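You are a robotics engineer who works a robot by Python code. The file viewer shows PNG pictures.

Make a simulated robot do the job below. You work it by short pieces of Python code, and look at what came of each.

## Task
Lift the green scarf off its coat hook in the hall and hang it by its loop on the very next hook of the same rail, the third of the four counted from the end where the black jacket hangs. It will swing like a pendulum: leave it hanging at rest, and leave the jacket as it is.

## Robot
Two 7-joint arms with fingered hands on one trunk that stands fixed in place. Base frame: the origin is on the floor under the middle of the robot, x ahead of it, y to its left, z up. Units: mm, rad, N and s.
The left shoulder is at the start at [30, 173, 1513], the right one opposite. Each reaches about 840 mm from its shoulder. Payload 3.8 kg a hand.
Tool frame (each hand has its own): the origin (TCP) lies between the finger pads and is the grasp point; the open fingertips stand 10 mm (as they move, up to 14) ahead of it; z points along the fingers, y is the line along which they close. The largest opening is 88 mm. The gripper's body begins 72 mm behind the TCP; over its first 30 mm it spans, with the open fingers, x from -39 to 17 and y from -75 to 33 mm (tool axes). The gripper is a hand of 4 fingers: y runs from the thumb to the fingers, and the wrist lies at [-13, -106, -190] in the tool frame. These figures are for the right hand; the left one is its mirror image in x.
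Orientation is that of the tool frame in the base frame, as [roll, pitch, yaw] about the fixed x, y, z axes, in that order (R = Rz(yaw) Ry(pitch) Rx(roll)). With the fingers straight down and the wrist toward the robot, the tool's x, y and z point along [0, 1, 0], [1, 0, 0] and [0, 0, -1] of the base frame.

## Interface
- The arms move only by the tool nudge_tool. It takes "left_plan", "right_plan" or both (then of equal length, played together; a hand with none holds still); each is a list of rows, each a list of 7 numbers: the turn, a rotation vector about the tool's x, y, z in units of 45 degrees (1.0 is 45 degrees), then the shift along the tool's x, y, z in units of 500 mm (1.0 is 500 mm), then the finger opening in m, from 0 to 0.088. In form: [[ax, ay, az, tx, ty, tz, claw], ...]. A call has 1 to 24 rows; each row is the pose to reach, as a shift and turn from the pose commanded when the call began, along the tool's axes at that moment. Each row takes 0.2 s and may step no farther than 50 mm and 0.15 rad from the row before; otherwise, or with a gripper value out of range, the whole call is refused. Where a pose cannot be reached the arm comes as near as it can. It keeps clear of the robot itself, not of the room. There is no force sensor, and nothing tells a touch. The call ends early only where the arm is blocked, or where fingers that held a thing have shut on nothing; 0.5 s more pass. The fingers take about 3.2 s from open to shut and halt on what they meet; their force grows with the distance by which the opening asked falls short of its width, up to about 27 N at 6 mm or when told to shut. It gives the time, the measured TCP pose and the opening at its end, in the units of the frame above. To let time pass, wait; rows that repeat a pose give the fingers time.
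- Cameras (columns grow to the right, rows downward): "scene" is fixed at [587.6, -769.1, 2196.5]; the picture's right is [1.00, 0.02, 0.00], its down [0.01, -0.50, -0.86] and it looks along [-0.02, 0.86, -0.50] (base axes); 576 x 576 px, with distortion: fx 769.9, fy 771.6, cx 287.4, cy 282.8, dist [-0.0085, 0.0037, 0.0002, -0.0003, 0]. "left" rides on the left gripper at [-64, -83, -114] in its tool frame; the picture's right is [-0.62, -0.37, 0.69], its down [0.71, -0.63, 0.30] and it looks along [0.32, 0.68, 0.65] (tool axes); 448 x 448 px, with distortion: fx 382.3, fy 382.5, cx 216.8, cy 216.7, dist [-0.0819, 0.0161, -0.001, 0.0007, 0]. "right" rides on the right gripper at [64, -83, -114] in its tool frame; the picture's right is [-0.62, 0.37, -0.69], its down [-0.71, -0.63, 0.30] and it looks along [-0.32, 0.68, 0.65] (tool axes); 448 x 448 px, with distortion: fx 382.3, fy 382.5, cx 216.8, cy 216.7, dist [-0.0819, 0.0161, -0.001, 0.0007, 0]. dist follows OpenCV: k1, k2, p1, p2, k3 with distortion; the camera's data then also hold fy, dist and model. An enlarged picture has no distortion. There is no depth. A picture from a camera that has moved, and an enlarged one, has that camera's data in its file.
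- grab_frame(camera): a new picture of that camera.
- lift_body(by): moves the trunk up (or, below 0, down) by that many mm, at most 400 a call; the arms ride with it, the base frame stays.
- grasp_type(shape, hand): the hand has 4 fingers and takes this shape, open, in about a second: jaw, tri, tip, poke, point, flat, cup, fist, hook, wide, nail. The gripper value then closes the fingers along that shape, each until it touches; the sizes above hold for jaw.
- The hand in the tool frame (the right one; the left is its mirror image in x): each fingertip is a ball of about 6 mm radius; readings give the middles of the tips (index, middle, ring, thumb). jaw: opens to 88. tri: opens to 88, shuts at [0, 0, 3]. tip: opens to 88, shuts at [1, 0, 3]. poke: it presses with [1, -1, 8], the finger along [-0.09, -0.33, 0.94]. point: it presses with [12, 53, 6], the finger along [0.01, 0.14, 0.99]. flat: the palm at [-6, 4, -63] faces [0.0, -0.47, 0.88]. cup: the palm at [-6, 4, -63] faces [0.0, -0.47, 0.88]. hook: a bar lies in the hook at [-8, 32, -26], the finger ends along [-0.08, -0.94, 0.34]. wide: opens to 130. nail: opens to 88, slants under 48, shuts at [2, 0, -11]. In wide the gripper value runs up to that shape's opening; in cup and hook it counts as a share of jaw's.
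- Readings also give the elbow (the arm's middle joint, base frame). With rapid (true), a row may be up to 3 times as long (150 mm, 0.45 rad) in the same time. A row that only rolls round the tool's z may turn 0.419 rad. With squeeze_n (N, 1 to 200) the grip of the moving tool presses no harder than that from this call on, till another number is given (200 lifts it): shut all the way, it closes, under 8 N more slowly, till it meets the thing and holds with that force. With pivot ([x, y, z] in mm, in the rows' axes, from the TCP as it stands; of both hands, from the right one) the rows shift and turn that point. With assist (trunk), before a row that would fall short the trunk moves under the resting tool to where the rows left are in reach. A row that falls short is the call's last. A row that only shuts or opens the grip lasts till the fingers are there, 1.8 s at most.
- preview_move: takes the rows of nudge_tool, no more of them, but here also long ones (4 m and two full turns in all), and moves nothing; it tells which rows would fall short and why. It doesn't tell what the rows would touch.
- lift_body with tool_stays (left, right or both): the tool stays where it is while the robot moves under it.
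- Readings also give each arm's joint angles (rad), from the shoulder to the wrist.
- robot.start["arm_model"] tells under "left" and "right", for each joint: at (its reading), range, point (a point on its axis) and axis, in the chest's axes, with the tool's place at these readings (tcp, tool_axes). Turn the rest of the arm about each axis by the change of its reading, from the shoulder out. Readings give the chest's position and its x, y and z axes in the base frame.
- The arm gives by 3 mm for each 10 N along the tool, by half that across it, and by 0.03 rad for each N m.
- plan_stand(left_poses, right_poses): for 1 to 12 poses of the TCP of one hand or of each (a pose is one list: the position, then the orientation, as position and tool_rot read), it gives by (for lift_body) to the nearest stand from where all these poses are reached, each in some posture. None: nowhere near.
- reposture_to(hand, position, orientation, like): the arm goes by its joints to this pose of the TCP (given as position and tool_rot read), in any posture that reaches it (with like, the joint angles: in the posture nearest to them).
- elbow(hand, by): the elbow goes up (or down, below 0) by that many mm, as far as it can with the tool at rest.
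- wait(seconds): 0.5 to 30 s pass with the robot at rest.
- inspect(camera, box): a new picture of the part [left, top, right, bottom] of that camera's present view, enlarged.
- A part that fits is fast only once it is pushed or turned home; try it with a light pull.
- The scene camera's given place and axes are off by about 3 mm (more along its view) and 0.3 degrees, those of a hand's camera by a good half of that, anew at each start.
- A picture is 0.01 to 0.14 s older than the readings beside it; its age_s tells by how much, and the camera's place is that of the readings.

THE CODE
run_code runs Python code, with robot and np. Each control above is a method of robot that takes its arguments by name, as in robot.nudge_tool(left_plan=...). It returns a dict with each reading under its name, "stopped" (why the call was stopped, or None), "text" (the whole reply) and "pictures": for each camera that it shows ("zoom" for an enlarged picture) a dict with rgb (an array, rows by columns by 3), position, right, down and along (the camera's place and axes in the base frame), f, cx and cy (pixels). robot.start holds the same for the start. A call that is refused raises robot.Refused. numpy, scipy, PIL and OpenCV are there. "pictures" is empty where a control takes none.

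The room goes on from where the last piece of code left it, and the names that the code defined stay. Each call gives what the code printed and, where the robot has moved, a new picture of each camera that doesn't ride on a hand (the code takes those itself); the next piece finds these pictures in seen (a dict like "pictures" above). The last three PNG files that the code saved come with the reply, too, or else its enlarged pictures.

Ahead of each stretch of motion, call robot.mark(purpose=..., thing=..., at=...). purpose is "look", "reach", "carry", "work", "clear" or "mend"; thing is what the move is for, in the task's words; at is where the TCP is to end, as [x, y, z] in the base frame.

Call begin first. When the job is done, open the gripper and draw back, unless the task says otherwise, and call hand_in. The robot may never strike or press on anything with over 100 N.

Request:
begin()

```text
The code runs in /workdir/runs/start0.
time: 0.0
left_position: [251.8, 347.1, 1714.3]
left_tool_rot: [3.14, -0.002, 1.571]
left_width: 87.6
left_shape: jaw
left_fingertips: [[-4.8, 48.7, 1.7], [9.0, 49.9, 3.4], [22.8, 50.0, 0.4], [-0.5, -49.5, 0.9]]
left_joint angles: [0.258, -0.562, -0.028, 1.763, -0.113, 1.223, -0.407]
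left_elbow: [-105.9, 242.6, 1798.7]
right_position: [361.6, 10.5, 1794.4]
right_tool_rot: [3.141, 0.0, 1.572]
right_width: 87.6
right_shape: jaw
right_fingertips: [[4.9, 49.6, 2.4], [-9.0, 49.4, 2.7], [-23.4, 49.7, -0.6], [0.6, -49.4, 0.5]]
right_joint angles: [-1.101, 0.222, -0.188, 1.208, -0.66, 1.536, 0.764]
right_elbow: [79.4, -193.3, 1834.2]
trunk travel left (down, up): [-520.0, 70.0]
chest position: [-0.6, -0.5, 1511.6]
chest axes: [[1.0, 0.0, -0.0001], [0.0, 1.0, -0.0001], [0.0001, 0.0001, 1.0]]
at 0 s; pictures: scene
```

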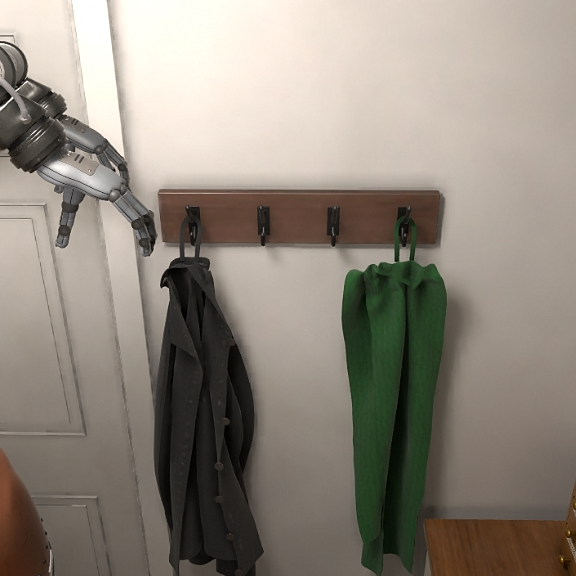

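```python
import json
from PIL import Image
s=robot.start
print({k:v for k,v in s.items() if k not in('pictures','text')})
def save(p,name):
    Image.fromarray(np.asarray(p['rgb']).astype(np.uint8)).save(name)
r=robot.inspect(camera='scene',box=[310,180,454,324]); z1=r['pictures']['zoom']; print({k:v for k,v in z1.items() if k!='rgb'}, z1['rgb'].shape); save(z1,'z1.png')
r=robot.grab_frame(camera='left'); l0=r['pictures']['left']; save(l0,'l0.png');print({k:v for k,v in l0.items() if k!='rgb'})
r=robot.grab_frame(camera='right'); r0=r['pictures']['right']; save(r0,'r0.png');print({k:v for k,v in r0.items() if k!='rgb'})
```

```text
{'stopped': None, 'time': 0.0, 'left_position': [251.8, 347.1, 1714.3], 'left_tool_rot': [3.14, -0.002, 1.571], 'left_width': 87.6, 'left_shape': 'jaw', 'left_fingertips': [[-4.8, 48.7, 1.7], [9.0, 49.9, 3.4], [22.8, 50.0, 0.4], [-0.5, -49.5, 0.9]], 'left_joint angles': [0.258, -0.562, -0.028, 1.763, -0.113, 1.223, -0.407], 'left_elbow': [-105.9, 242.6, 1798.7], 'right_position': [361.6, 10.5, 1794.4], 'right_tool_rot': [3.141, 0.0, 1.572], 'right_width': 87.6, 'right_shape': 'jaw', 'right_fingertips': [[4.9, 49.6, 2.4], [-9.0, 49.4, 2.7], [-23.4, 49.7, -0.6], [0.6, -49.4, 0.5]], 'right_joint angles': [-1.101, 0.222, -0.188, 1.208, -0.66, 1.536, 0.764], 'right_elbow': [79.4, -193.3, 1834.2], 'trunk travel left (down, up)': [-520.0, 70.0], 'chest position': [-0.6, -0.5, 1511.6], 'chest axes': [[1.0, 0.0, -0.0001], [0.0, 1.0, -0.0001], [0.0001, 0.0001, 1.0]], 'arm_model': {'left': {'at': [0.25883, -0.56147, -0.0274, 1.76278, -0.11345, 1.22382, -0.40701], 'range': [[-2.25147, 2.25147], [-1.46608, 2.05949], [-2.56563, 2.56563], [0.03491, 2.56563], [-2.86234, 2.86234], [-2.00713, 2.00713], [-3.00197, 3.00197]], 'point': [[29.9, 119.1, -148.3], [29.8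, 173.3, 0.3], [-20.0, 189.0, 81.7], [-107.4, 240.2, 286.5], [-34.6, 284.1, 342.3], [146.3, 359.4, 392.6], [188.5, 359.4, 336.7]], 'axis': [[-0.0001, 0.3428, 0.9394], [-0.2558, 0.9081, -0.3314], [0.5148, -0.1622, -0.8418], [-0.2782, 0.8972, -0.343], [-0.8943, -0.3723, -0.2484], [-0.3161, 0.9183, -0.2383], [-0.6021, -0.0001, 0.7985]], 'slides': [False, False, False, False, False, False, False], 'tcp': [252.3, 346.9, 202.8], 'tool_axes': [[-0.0001, 1.0, 0.0001], [1.0, 0.0001, 0.0003], [0.0003, 0.0001, -1.0]]}, 'right': {'at': [-1.1013, 0.22201, -0.18832, 1.20777, -0.66026, 1.53572, 0.76463], 'range': [[-2.25147, 2.25147], [-1.46608, 2.05949], [-2.56563, 2.56563], [0.03491, 2.56563], [-2.86234, 2.86234], [-2.00713, 2.00713], [-3.00197, 3.00197]], 'point': [[29.9, -119.3, -148.3], [29.8, -173.6, 0.3], [39.5, -188.1, 95.4], [83.2, -193.7, 319.5], [135.8, -142.8, 390.1], [256.6, -2.7, 472.3], [298.7, -2.7, 416.4]], 'axis': [[0.0001, 0.343, -0.9394], [-0.8918, 0.425, 0.1551], [0.0995, -0.1501, 0.9837], [-0.7934, 0.5846, 0.1695], [0.5967, 0.692, 0.4062], [-0.5529, 0.7215, -0.4169], [0.6022, 0.0002, -0.7984]], 'slides': [False, False, False, False, False, False, False], 'tcp': [362.5, 9.9, 282.6], 'tool_axes': [[-0.0002, 1.0, 0.0], [1.0, 0.0002, 0.0004], [0.0004, 0.0, -1.0]]}}}
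{'position': array([ 587.6, -769.1, 2196.5]), 'right': array([0.9998, 0.0203, 0.    ]), 'down': array([ 0.0102, -0.502 , -0.8648]), 'along': array([-0.0176,  0.8646, -0.5021]), 'f': 3077.6, 'cx': -90.6, 'cy': 410.9, 'age_s': 0.069} (576, 576, 3)
{'position': array([ 169. ,  283.2, 1830. ]), 'right': array([-0.369 , -0.6203, -0.6923]), 'down': array([-0.6288,  0.7151, -0.3055]), 'along': array([ 0.6845,  0.3226, -0.6539]), 'f': 382.3, 'cx': 216.8, 'cy': 216.7, 'fy': 382.5, 'dist': array([-0.0819,  0.0161, -0.001 ,  0.0007,  0.    ]), 'model': 'radial', 'age_s': 0.045}
{'position': array([ 278.9,   75.6, 1908.4]), 'right': array([ 0.3682, -0.6198,  0.693 ]), 'down': array([-0.6291, -0.7149, -0.3051]), 'along': array([ 0.6846, -0.3237, -0.6532]), 'f': 382.3, 'cx': 216.8, 'cy': 216.7, 'fy': 382.5, 'dist': array([-0.0819,  0.0161, -0.001 ,  0.0007,  0.    ]), 'model': 'radial', 'age_s': 0.03}
at 0 s; pictures: z1.png, l0.png, r0.png
```

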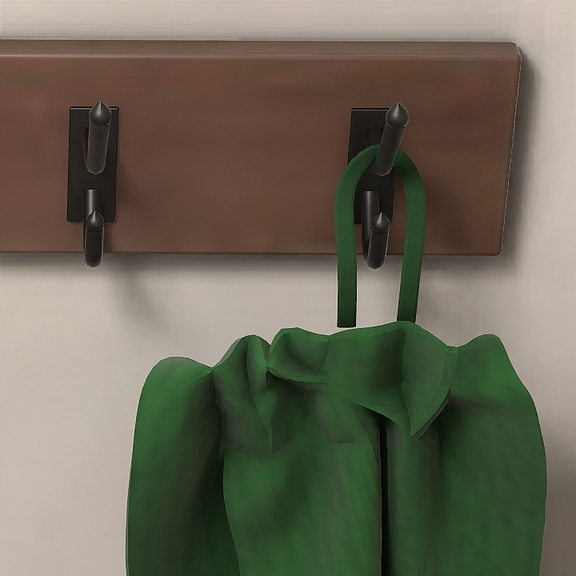

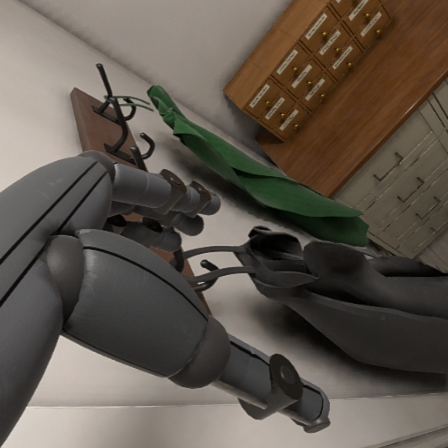

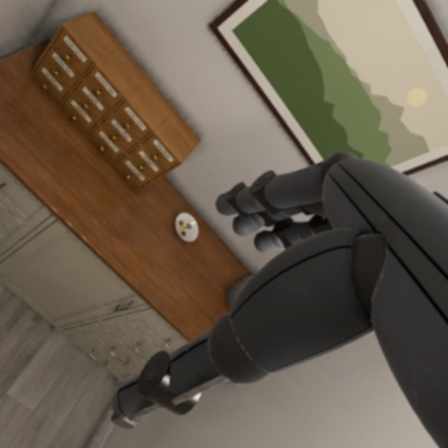

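```python
def zoom(cam,box,name):
    r=robot.inspect(camera=cam,box=box); z=r['pictures']['zoom']; save(z,name); return z
zl=zoom('left',[70,50,190,170],'zl.png'); print({k:v for k,v in zl.items() if k!='rgb'}, zl['rgb'].shape)
zs4=zoom('scene',[358,190,454,286],'zs4.png')
zs3=zoom('scene',[286,180,382,276],'zs3.png')
```

```text
{'position': array([ 169. ,  283.2, 1830. ]), 'right': array([-0.369 , -0.6203, -0.6923]), 'down': array([-0.6288,  0.7151, -0.3055]), 'along': array([ 0.6845,  0.3226, -0.6539]), 'f': 1377.4, 'cx': 544.2, 'cy': 616.2, 'age_s': 0.045} (448, 448, 3)
at 0 s; pictures: zl.png, zs4.png, zs3.png
```

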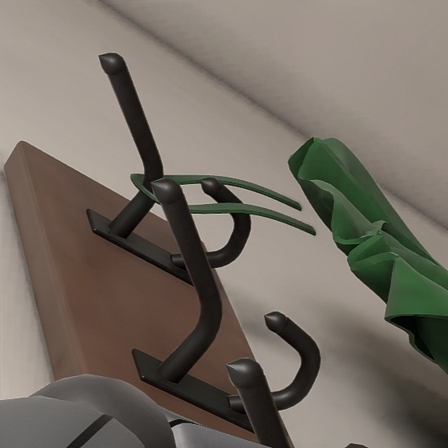

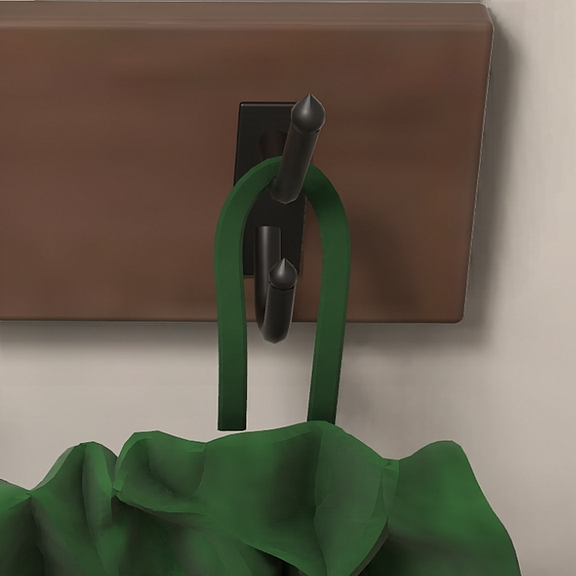

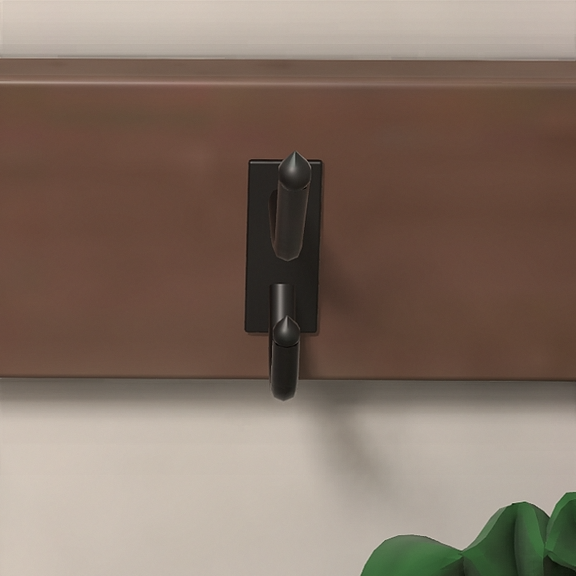

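```python
import cv2
def ray(p,u,v):
    f=p['f'];fy=p.get('fy',f)
    if 'dist' in p:
        K=np.array([[f,0,p['cx']],[0,fy,p['cy']],[0,0,1]])
        x,y=cv2.undistortPoints(np.array([[[u,v]]],float),K,np.array(p['dist'],float))[0,0]
    else: x,y=(u-p['cx'])/f,(v-p['cy'])/fy
    d=np.array(p['right'])*x+np.array(p['down'])*y+np.array(p['along'])
    return np.array(p['position'],float),d/np.linalg.norm(d)
def tri(*rs):
    A=np.zeros((3,3));b=np.zeros(3)
    for o,d in rs:
        M=np.eye(3)-np.outer(d,d);A+=M;b+=M@o
    X=np.linalg.solve(A,b)
    return X.round(1),[round(float(np.linalg.norm(np.cross(X-o,d))),1) for o,d in rs]
def proj(p,X):
    d=np.array(X,float)-p['position']; x=d@p['right'];y=d@p['down'];z=d@p['along']
    x/=z;y/=z
    if 'dist' in p:
        k1,k2,p1,p2,k3=p['dist'];r2=x*x+y*y;g=1+k1*r2+k2*r2*r2
        x,y=x*g+2*p1*x*y+p2*(r2+2*x*x),y*g+p1*(r2+2*y*y)+2*p2*x*y
    return np.array([p['f']*x+p['cx'],p.get('fy',p['f'])*y+p['cy']])
for n,a,b in [('h4 up',(zs4,308,115),(zl,111,64)),('h4 uptip',(zs4,309,94),(zl,98,57)),('h4 low',(zs4,282,275),(zl,211,187)),('h3 up',(zs3,294,172),(zl,165,190)),('h3 uptip',(zs3,295,151),(zl,150,182)),('h3 low',(zs3,286,331),(zl,276,322)),
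  ('loop endL',(zs4,232,430),(zl,315,233)),('loop endR',(zs4,321,425),(zl,301,208)),('loop top',(zs4,283,160),(zl,135,179)),
  ('h4 plate TL',(zs4,240,102),(zl,93,230)),('h4 plate TR',(zs4,308,102),(zl,88,209)),('h3 plate TL',(zs3,249,161),(zl,141,379)),('h3 plate TR',(zs3,321,161),(zl,133,350)),('rail TRfront',(zs4,492,22),(zl,22,141)),
  ('h3 bend',(zs3,288,245),(zl,211,315)),('h4 bend',(zs4,287,190),(zl,153,175)),('scarf corner R',(zs4,450,441),(zl,313,138))]:
    print(n,tri(ray(*a),ray(*b)))
zl2=zoom('left',[130,70,290,230],'zl2.png')
zs5=zoom('scene',[320,240,470,390],'zs5.png')
zs6=zoom('scene',[140,180,284,324],'zs6.png')
```

```text
h4 up (array([ 768.3,  415.2, 1652.7]), [1.3, 1.3])
h4 uptip (array([ 768.2,  415.7, 1658.6]), [1.6, 1.6])
h4 low (array([ 768.1,  438.2, 1590.3]), [2.0, 2.0])
h3 up (array([ 643.5,  415.2, 1652.6]), [1.1, 1.1])
h3 uptip (array([ 643.5,  415.5, 1658.7]), [1.3, 1.3])
h3 low (array([ 643.5,  438.7, 1590.2]), [1.9, 1.9])
loop endL (array([ 755.7,  428.6, 1543.5]), [2.5, 2.5])
loop endR (array([ 781.5,  428.4, 1544.7]), [3.3, 3.3])
loop top (array([ 767.8,  452.6, 1620.4]), [2.1, 2.1])
h4 plate TL (array([ 757.7,  478.9, 1627. ]), [1.8, 1.8])
h4 plate TR (array([ 777.5,  478. , 1627.2]), [2.2, 2.2])
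h3 plate TL (array([ 633.1,  479.9, 1626. ]), [1.4, 1.4])
h3 plate TR (array([ 654.3,  479.5, 1626.1]), [1.7, 1.7])
rail TRfront (array([ 829.7,  481.5, 1651.1]), [2.7, 2.7])
h3 bend (array([ 643.8,  448.6, 1613.2]), [1.9, 1.9])
h4 bend (array([ 768.9,  447.1, 1613.9]), [1.6, 1.6])
scarf corner R (array([ 814.4,  405.1, 1548.3]), [7.1, 7.1])
at 0 s; pictures: zl2.png, zs5.png, zs6.png
```

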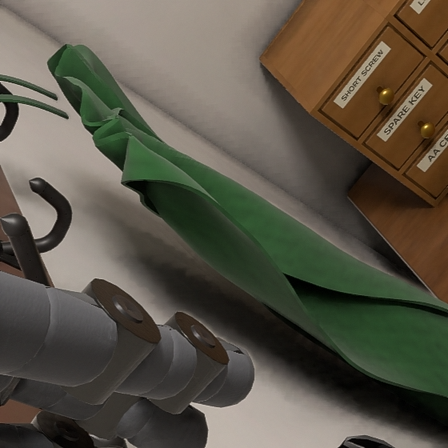

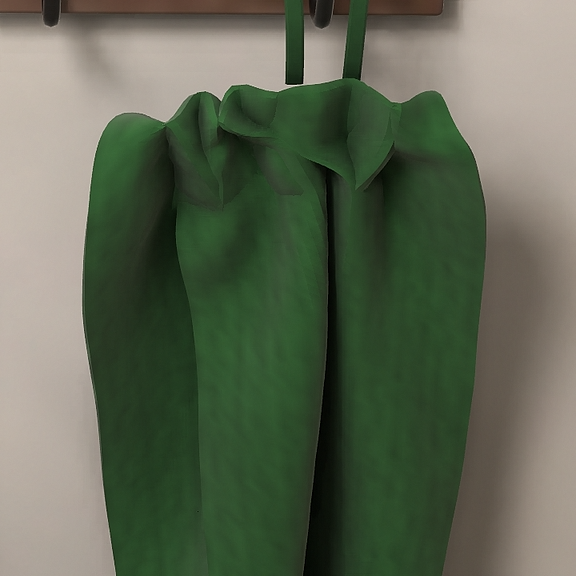

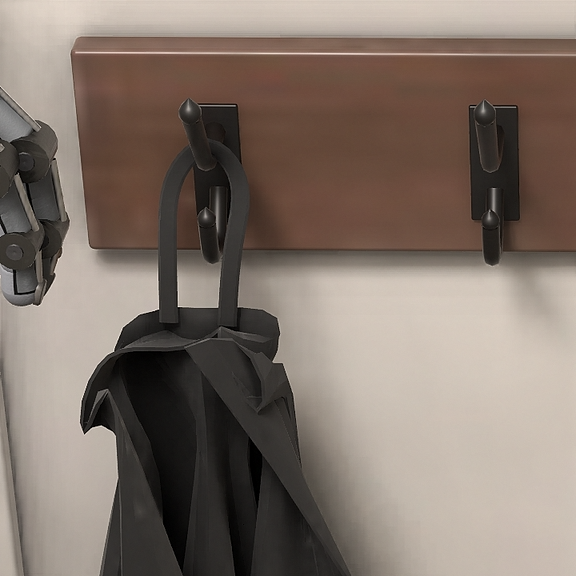

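```python
def big(z,name,k=2):
    Image.fromarray(np.asarray(z['rgb']).astype(np.uint8)).resize((z['rgb'].shape[1]*k,z['rgb'].shape[0]*k),Image.LANCZOS).save(name)
zl3=zoom('left',[95,68,170,143],'zl3.png');big(zl3,'zl3.png')
zl4=zoom('left',[170,205,290,325],'zl4.png');big(zl4,'zl4.png')
zl5=zoom('left',[130,40,390,300],'zl5.png');big(zl5,'zl5.png')
```

```text
at 0 s; pictures: zl3.png, zl4.png, zl5.png
```

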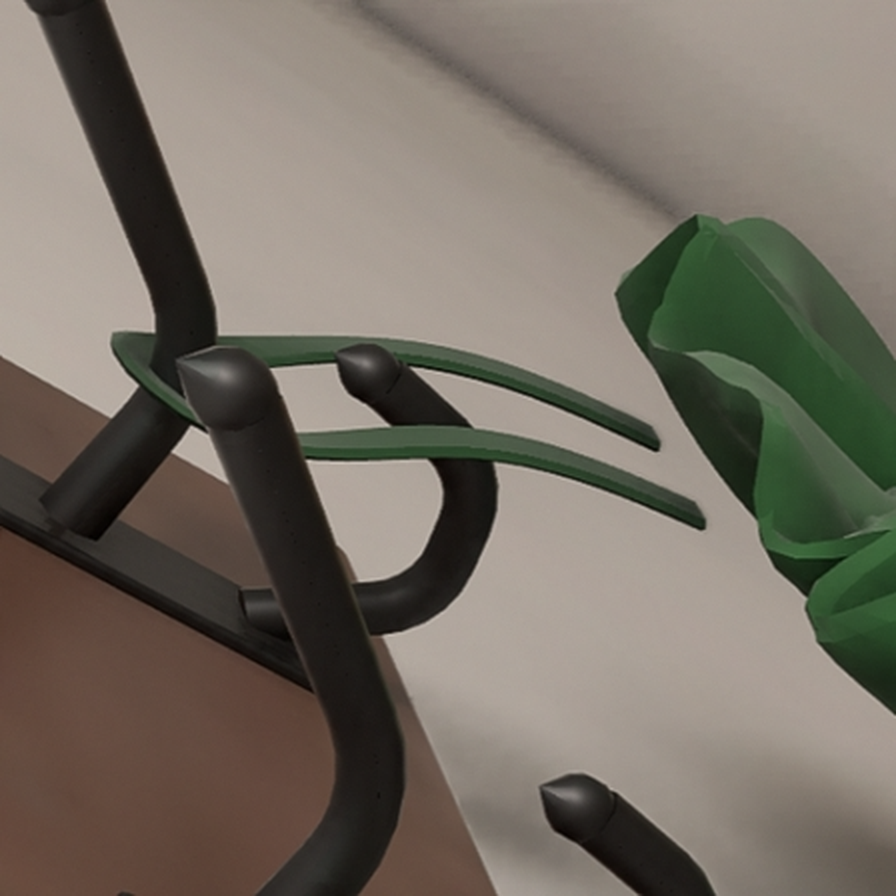

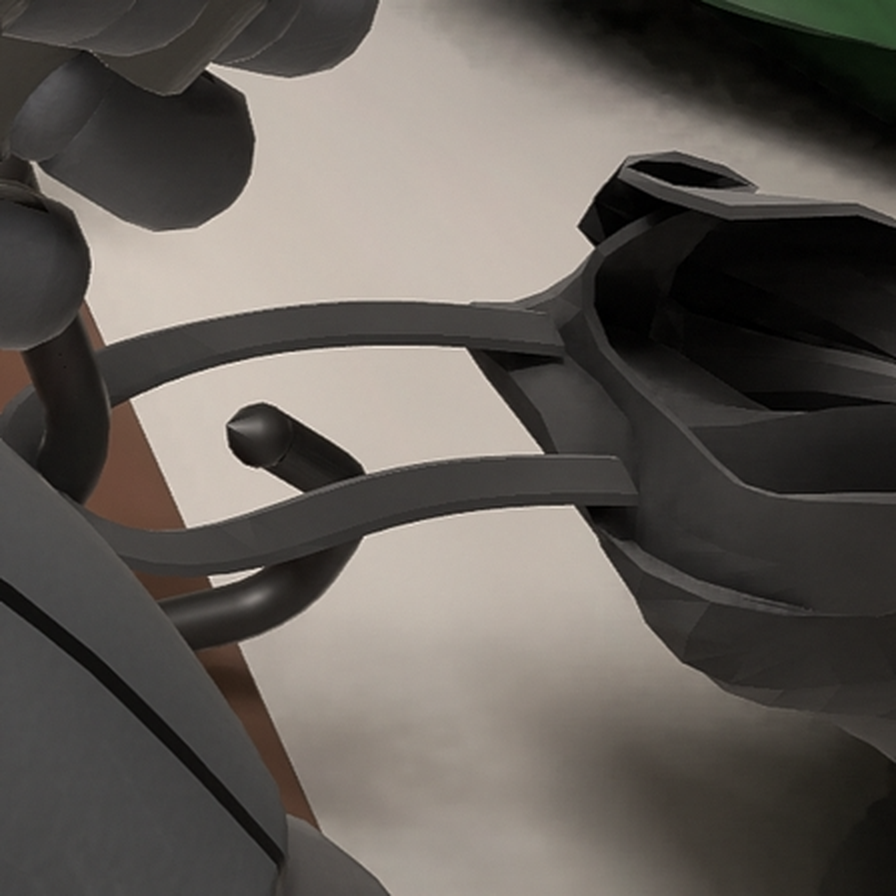

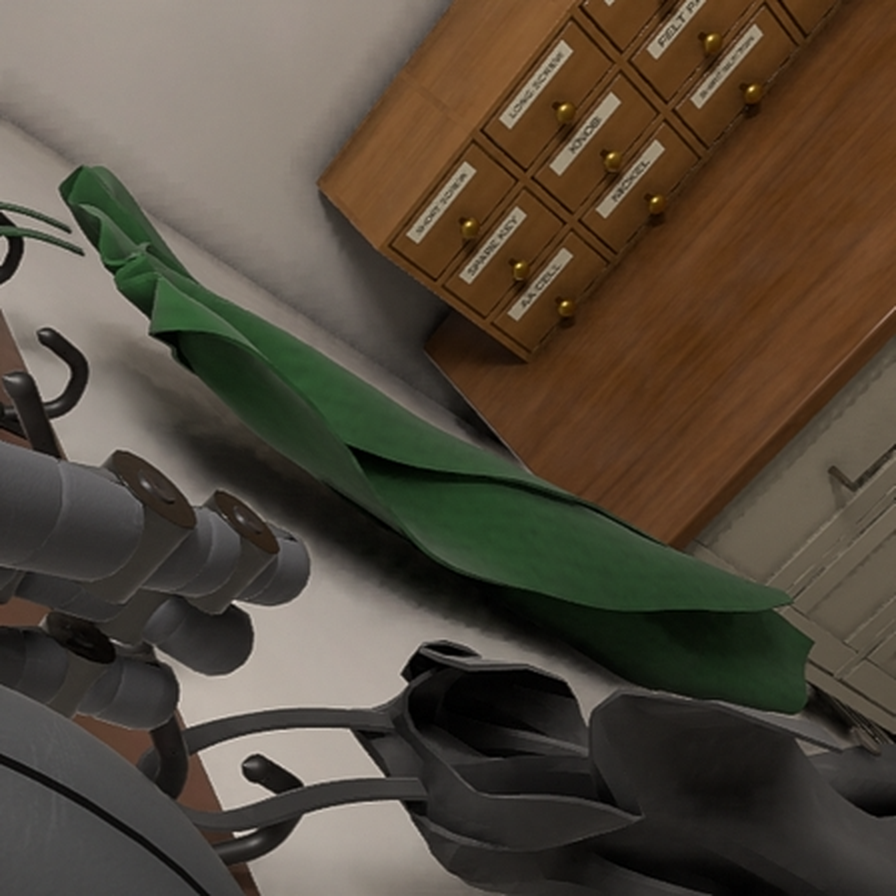

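```python
from PIL import ImageDraw
zl6=zoom('left',[130,70,220,160],'zl6.png')
zs7=zoom('scene',[338,230,450,342],'zs7.png')
def epi(pa,pts,pb,na,nb,k=2,ys=range(360,481,10)):
    A=Image.fromarray(pa['rgb'].astype(np.uint8)).resize((pa['rgb'].shape[1]*k,)*2,Image.LANCZOS);B=Image.fromarray(pb['rgb'].astype(np.uint8)).resize((pb['rgb'].shape[1]*k,)*2,Image.LANCZOS)
    A=A.point(lambda v:255*(v/255)**0.65);B=B.point(lambda v:255*(v/255)**0.65)
    da=ImageDraw.Draw(A);db=ImageDraw.Draw(B)
    cols=['red','yellow','cyan','magenta','white','orange','blue','black']
    for i,(u,v) in enumerate(pts):
        c=cols[i%8];da.ellipse([u*k-3,v*k-3,u*k+3,v*k+3],outline=c);da.text((u*k+4,v*k),str(i),fill=c)
        o,d=ray(pa,u,v)
        for y in ys:
            X=o+d*(y-o[1])/d[1];q=proj(pb,X)*k
            db.ellipse([q[0]-1.5,q[1]-1.5,q[0]+1.5,q[1]+1.5],fill=c)
            if y%40==0: db.text((q[0]+3,q[1]),str(y),fill=c)
    A.save(na);B.save(nb)
epi(zs5,[(358,190),(222,205),(219,125),(166,125),(394,104),(435,92),(112,117),(205,92)],zl6,'a.png','b.png')
```

```text
at 0 s; pictures: zs7.png, a.png, b.png
```

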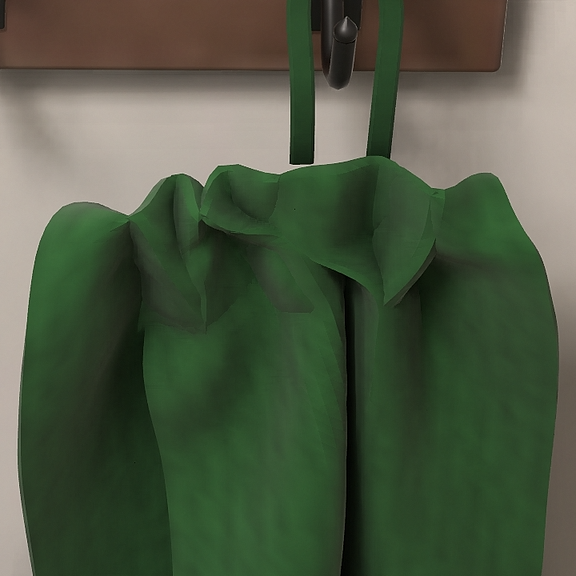

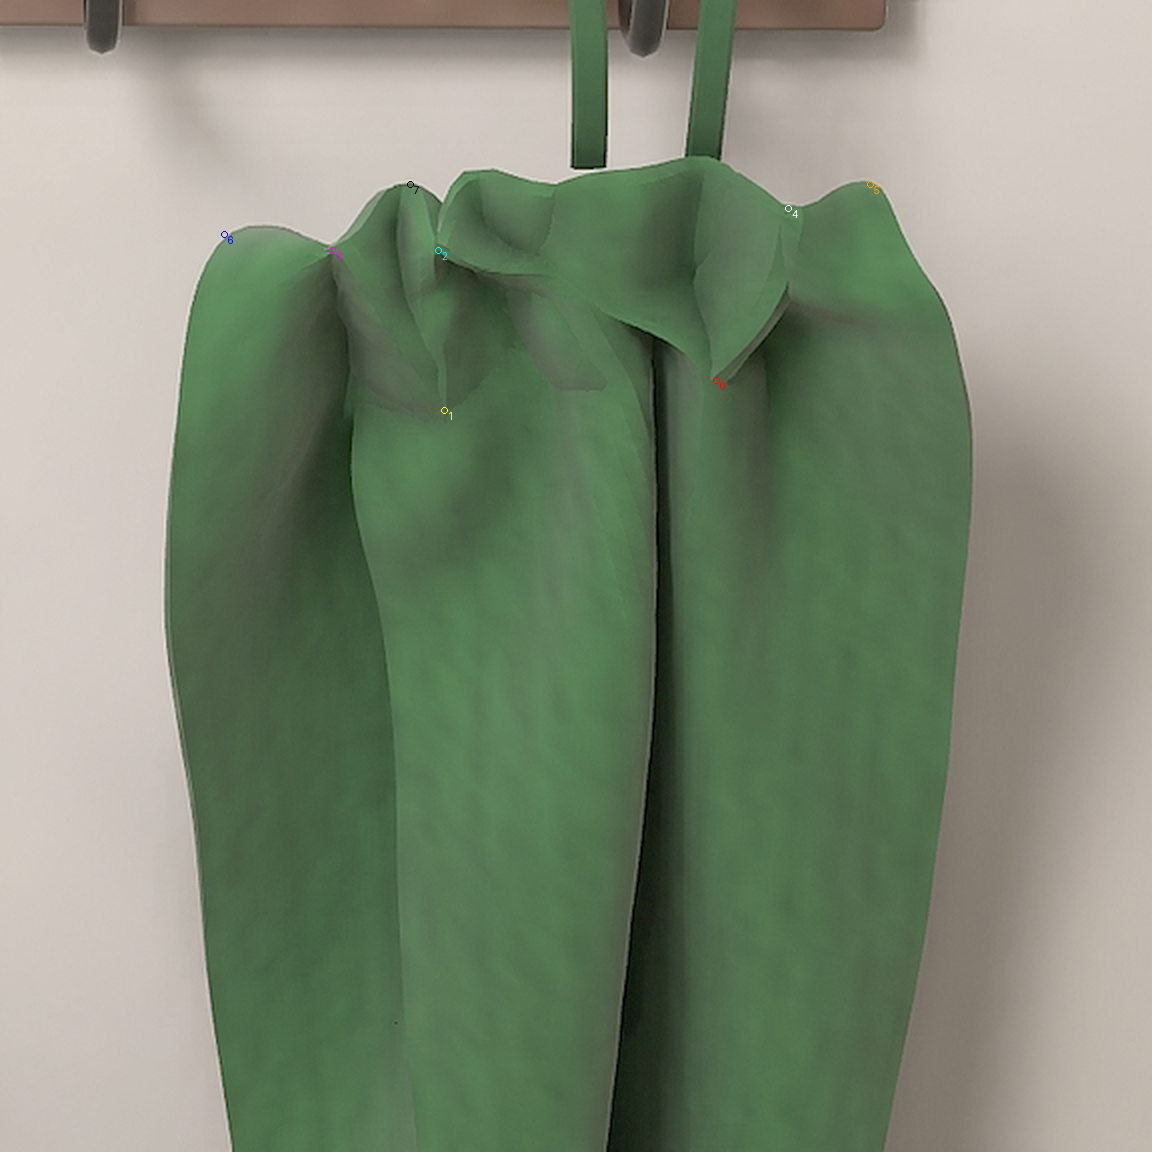

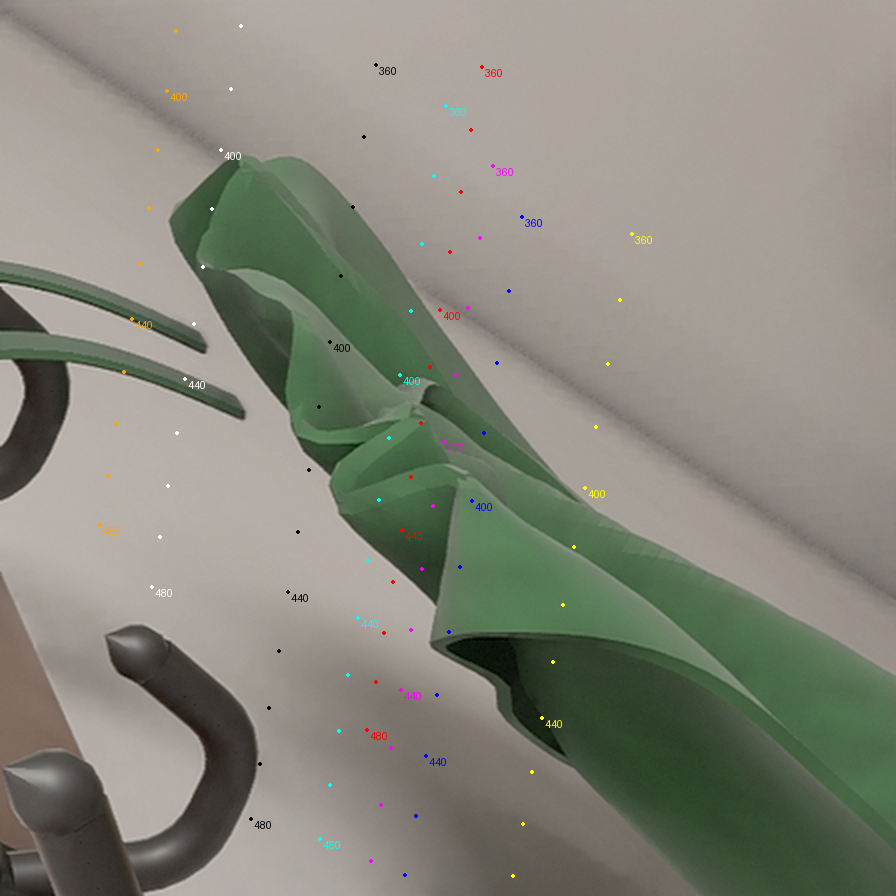

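```python
def aty(p,u,v,y):
    o,d=ray(p,u,v);return (o+d*(y-o[1])/d[1]).round(1)
def atx(p,u,v,x):
    o,d=ray(p,u,v);return (o+d*(x-o[0])/d[0]).round(1)
for (u,v),y in zip([(219,125),(166,125),(394,104),(435,92),(112,117),(205,92),(352,79),(238,86),(83,300),(486,220)],[407,405,403,421,422,422,420,420,430,420]): print((u,v),aty(zs5,u,v,y))
s0=robot.start['pictures']['scene']
print('rail back top R',tri(ray(zs4,486,3),ray(zl,4,170)))
print('scarf bottom',tri(ray(s0,381,575),ray(zl5,792/2,598/2)),tri(ray(s0,361,560),ray(zl5,803/2,710/2)),tri(ray(s0,412,574),ray(zl5,812/2,645/2)))
print('jacket loop ends',tri(ray(zs6,168,322),ray(zl4,630/2,480/2)),tri(ray(zs6,228,326),ray(zl4,557/2,332/2)))
print('counter corner',tri(ray(s0,424,519),ray(zl5,680/2,548/2)))
zl7=zoom('left',[230,180,448,398],'zl7.png')
epi(s0,[(205,282),(211,271),(161,287),(235,343),(226,421),(219,466),(202,371),(255,410)],zl7,'a.png','b.png',ys=range(300,481,10))
# loop profile in the planes of its legs
for u,v in [(704,520),(600,475),(500,447),(400,444),(305,446),(190,412),(140,378)]: print('legL',atx(zl3,u/2,v/2,754))
for u,v in [(658,442),(560,392),(460,360),(360,345),(260,350),(220,350)]: print('legR',atx(zl3,u/2,v/2,783))
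for u,v in [(75,518),(150,410),(180,355),(183,305),(140,190),(70,5),(118,338),(370,372),(440,430),(470,490),(450,560),(400,605),(250,608)]: print('hook4',atx(zl3,u/2,v/2,768.2))
```

```text
(219, 125) [ 720.6  407.  1536.2]
(166, 125) [ 696.3  405.  1537. ]
(394, 104) [ 798.3  403.  1550.2]
(435, 92) [ 819.7  421.  1546.7]
(112, 117) [ 672.8  422.  1531.4]
(205, 92) [ 714.8  422.  1545. ]
(352, 79) [ 781.2  420.  1553.6]
(238, 86) [ 729.5  420.  1549.4]
(83, 300) [ 663.5  430.  1425.9]
(486, 220) [ 849.8  420.  1479.3]
rail back top R (array([ 830.6,  498. , 1650.6]), [2.2, 2.2])
scarf bottom (array([771.9, 364.8, 811.2]), [5.0, 5.0]) (array([726.4, 436.2, 761.2]), [6.8, 6.8]) (array([819.6, 408.8, 721.3]), [36.9, 36.9])
jacket loop ends (array([ 376.8,  417. , 1549. ]), [1.9, 1.9]) (array([ 403.5,  415.3, 1548.1]), [1.9, 1.9])
counter corner (array([843.4, 403.4, 917.3]), [19.7, 19.7])
legL [ 754.   427.  1541.7]
legL [ 754.   429.2 1558.5]
legL [ 754.   433.2 1572.9]
legL [ 754.   440.1 1585. ]
legL [ 754.   447.2 1595.9]
legL [ 754.   451.1 1611.5]
legL [ 754.   450.5 1619.6]
legR [ 783.   427.6 1540.6]
legR [ 783.   429.  1557.4]
legR [ 783.   432.7 1572.4]
legR [ 783.   438.4 1585.7]
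legR [ 783.   446.5 1597.2]
legR [ 783.   449.4 1601.9]
hook4 [ 768.2  476.7 1611.6]
hook4 [ 768.2  457.8 1611. ]
hook4 [ 768.2  448.9 1611.6]
hook4 [ 768.2  442.6 1614.9]
hook4 [ 768.2  432.  1627.8]
hook4 [ 768.2  415.9 1647.7]
hook4 [ 768.2  451.2 1619.8]
hook4 [ 768.2  437.2 1588.4]
hook4 [ 768.2  439.2 1575.4]
hook4 [ 768.2  444.5 1566.8]
hook4 [ 768.2  455.  1563.4]
hook4 [ 768.2  464.6 1565.8]
hook4 [ 768.2  475.9 1583.9]
at 0 s; pictures: zl7.png, a.png, b.png
```

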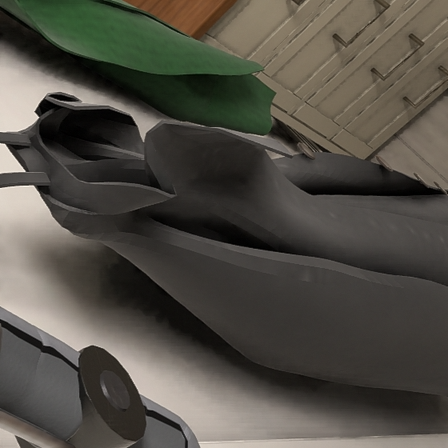

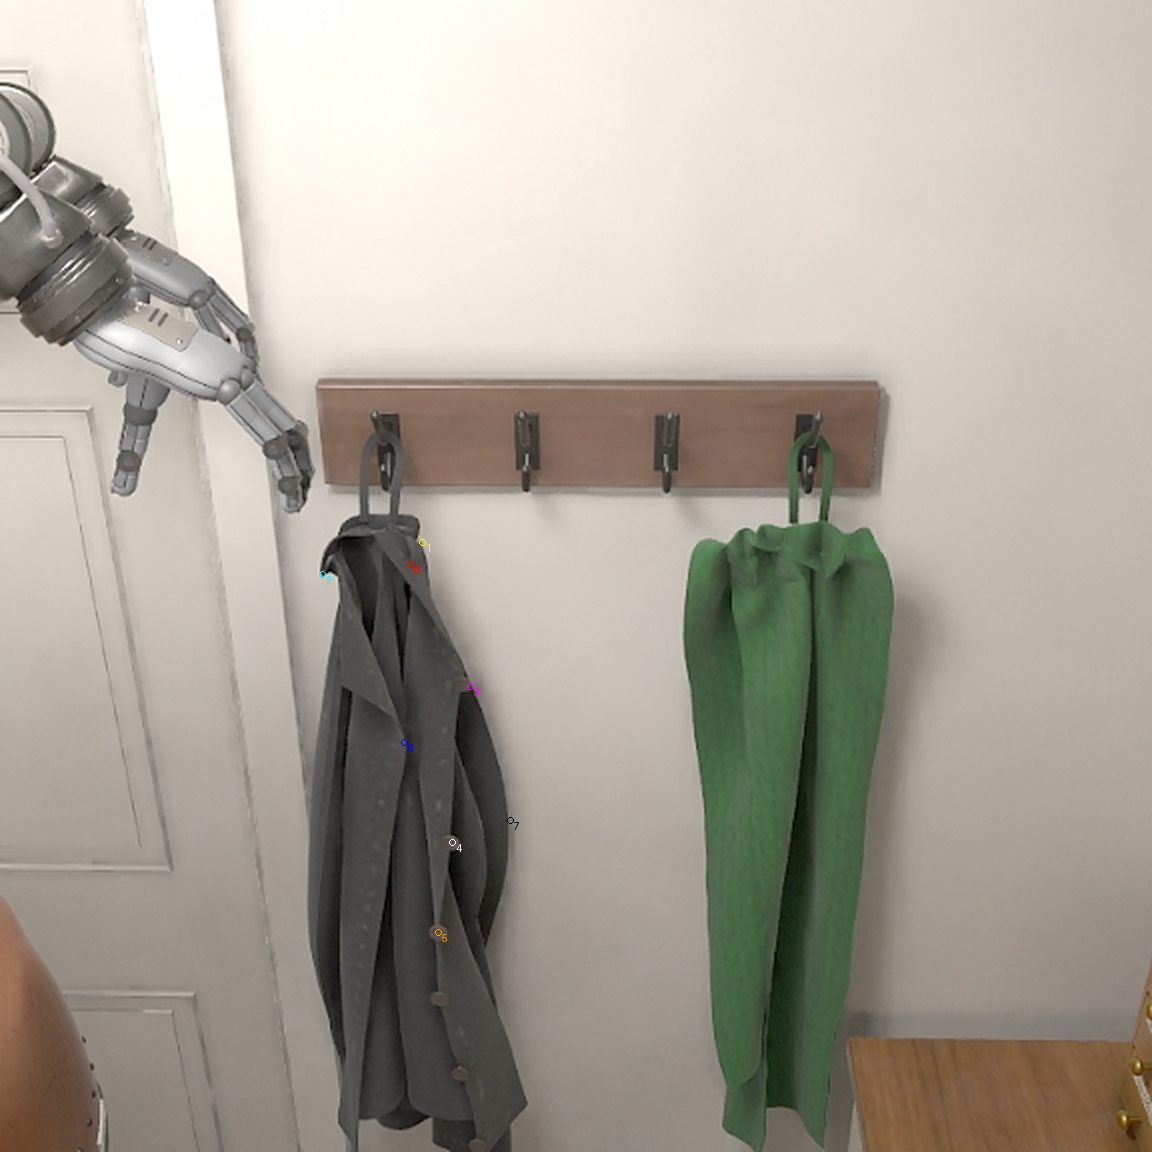

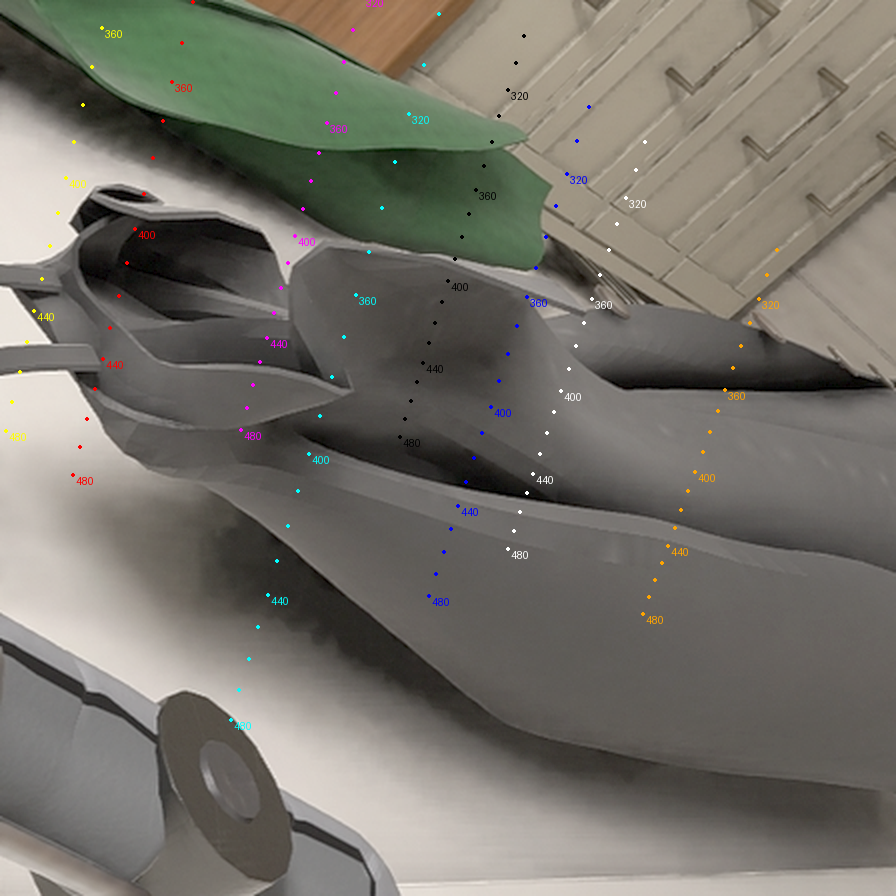

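```python
for u,v in [(150,333),(175,358),(260,437),(335,490),(400,535),(450,567),(520,612),(620,675),(720,706),(800,711)]: print('back',(u,v),[atx(zl5,u/2,v/2,x) for x in (670,720,780)])
for u,v in [(190,275),(260,330),(400,405),(520,468),(680,548),(790,597)]: print('front',(u,v),[atx(zl5,u/2,v/2,x) for x in (720,780,840)])
zs8=zoom('scene',[240,250,566,576],'zs8.png')
epi(s0,[(342,315),(346,360),(352,420),(358,490),(361,530),(407,320),(402,390),(391,460),(384,530)],zl5,'a.png','b.png',ys=range(360,501,10))
```

```text
back (150, 333) [array([ 670. ,  421.8, 1535. ]), array([ 720. ,  435.6, 1505.6]), array([ 780. ,  452.2, 1470.2])]
back (175, 358) [array([ 670. ,  426.1, 1516.6]), array([ 720. ,  440.4, 1485.4]), array([ 780. ,  457.5, 1447.8])]
back (260, 437) [array([ 670. ,  439.6, 1449.6]), array([ 720. ,  455.2, 1411.7]), array([ 780. ,  473.9, 1366.1])]
back (335, 490) [array([ 670. ,  445.1, 1388.5]), array([ 720. ,  461.3, 1344.5]), array([ 780. ,  480.7, 1291.6])]
back (400, 535) [array([ 670. ,  450.1, 1329.3]), array([ 720. ,  466.8, 1279.3]), array([ 780. ,  486.7, 1219.4])]
back (450, 567) [array([ 670. ,  452.9, 1280.3]), array([ 720. ,  469.8, 1225.4]), array([ 780. ,  490.1, 1159.6])]
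back (520, 612) [array([ 670. ,  457.4, 1203.5]), array([ 720. ,  474.7, 1141. ]), array([ 780. ,  495.6, 1065.9])]
back (620, 675) [array([ 670. ,  464.1, 1074.8]), array([720. , 482.1, 999.5]), array([780. , 503.8, 909. ])]
back (720, 706) [array([670. , 449.3, 950.7]), array([720. , 465.9, 862.9]), array([780. , 485.8, 757.6])]
back (800, 711) [array([670. , 421.2, 859.5]), array([720. , 435. , 762.7]), array([780. , 451.5, 646.5])]
front (190, 275) [array([ 720. ,  400.3, 1506.9]), array([ 780. ,  413.1, 1471.8]), array([ 840. ,  425.8, 1436.6])]
front (260, 330) [array([ 720. ,  404.8, 1454.9]), array([ 780. ,  418.1, 1414.1]), array([ 840. ,  431.3, 1373.2])]
front (400, 405) [array([ 720. ,  398.3, 1348.4]), array([ 780. ,  410.9, 1296. ]), array([ 840. ,  423.4, 1243.5])]
front (520, 468) [array([ 720. ,  390.9, 1239. ]), array([ 780. ,  402.7, 1174.6]), array([ 840. ,  414.4, 1110.2])]
front (680, 548) [array([ 720. ,  376.3, 1059.4]), array([780. , 386.4, 975.5]), array([840. , 396.5, 891.6])]
front (790, 597) [array([720. , 359.7, 909.8]), array([780. , 368. , 809.6]), array([840. , 376.4, 709.4])]
at 0 s; pictures: zs8.png, a.png, b.png
```

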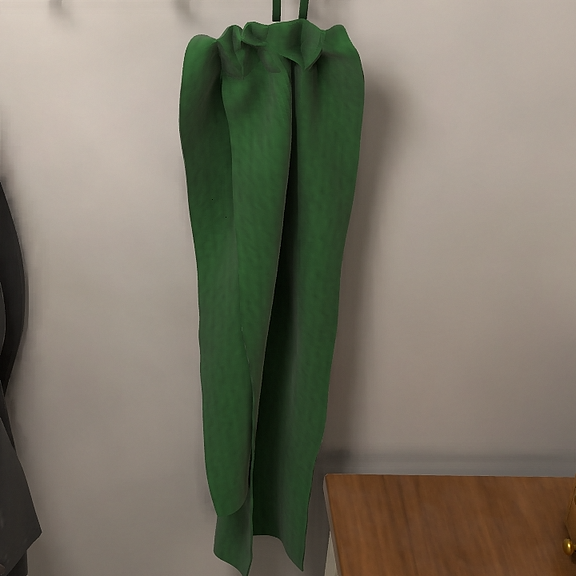

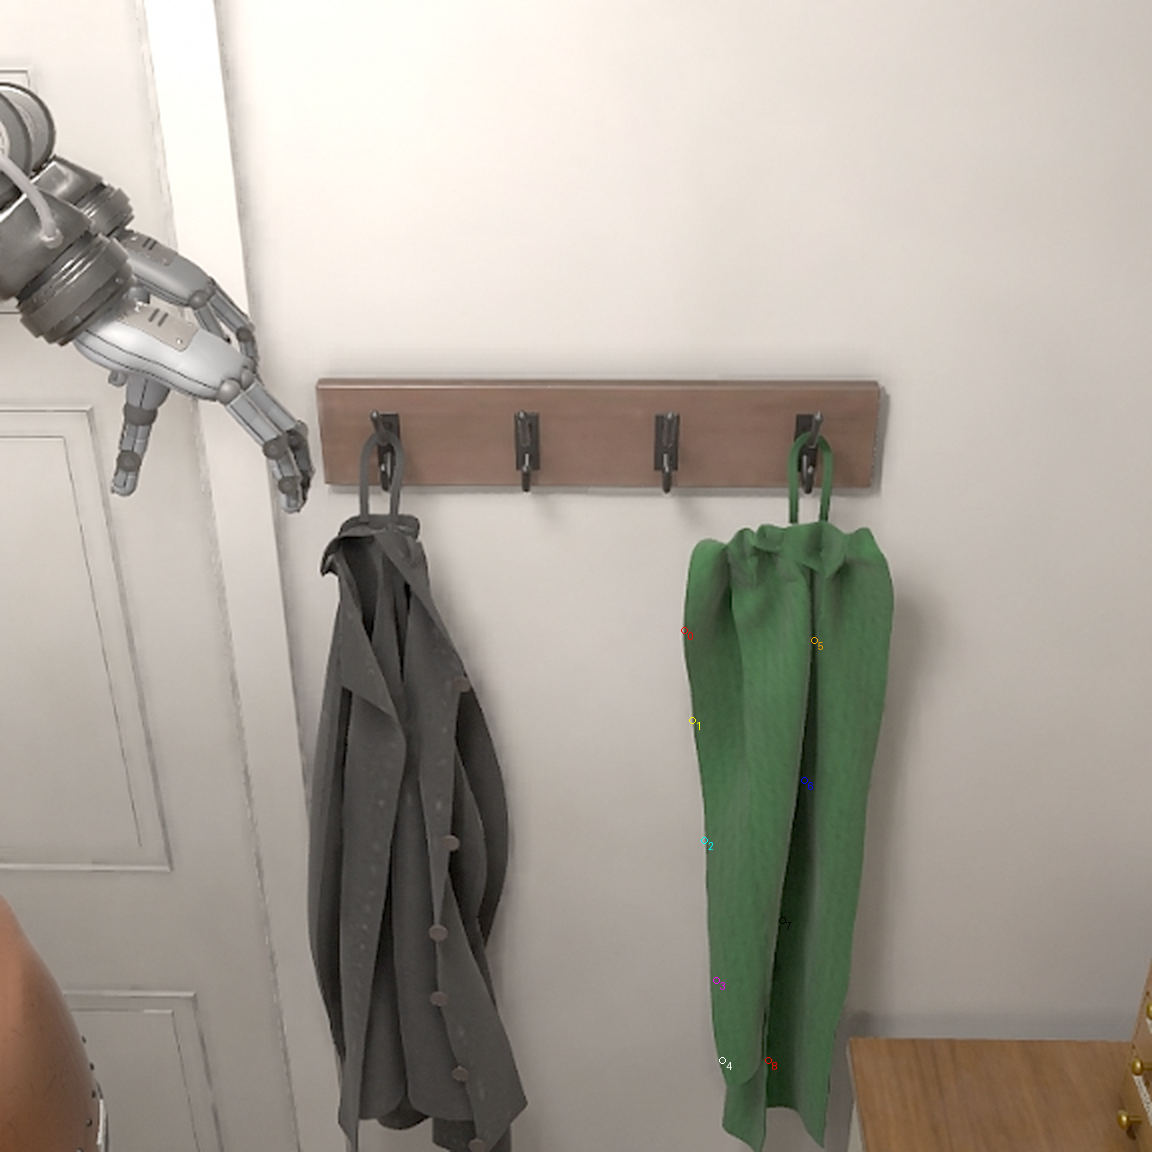

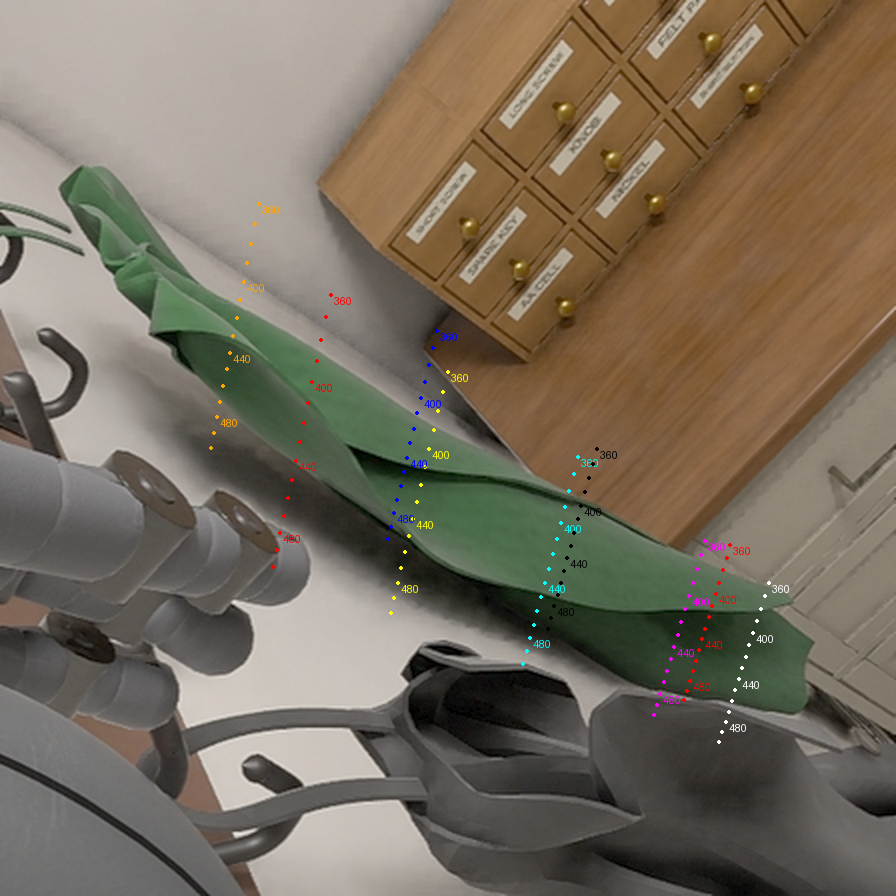

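```python
from scipy.spatial.transform import Rotation as Ro
def Rm(rpy): return Ro.from_euler('xyz',rpy).as_matrix()
zh=zoom('scene',[0,90,180,270],'zh.png')
A=Image.fromarray(zh['rgb'].astype(np.uint8)).resize((1152,1152),Image.LANCZOS);d=ImageDraw.Draw(A)
Rr=Rm(s['right_tool_rot']);pr=np.array(s['right_position'])
for y in range(-160,81,20):
    for z in range(-220,21,20):
        q=proj(zh,pr+Rr@np.array([-25,y,z]))*2
        d.ellipse([q[0]-2,q[1]-2,q[0]+2,q[1]+2],fill='red')
        if y%40==0 and z%40==0:d.text((q[0]+3,q[1]),f'{y},{z}',fill='blue')
for t in s['right_fingertips']:
    q=proj(zh,pr+Rr@np.array(t))*2;d.ellipse([q[0]-3,q[1]-3,q[0]+3,q[1]+3],fill='lime')
A.save('zh.png')
big(l0,'l0.png')
```

```text
at 0 s; pictures: zh.png, l0.png
```

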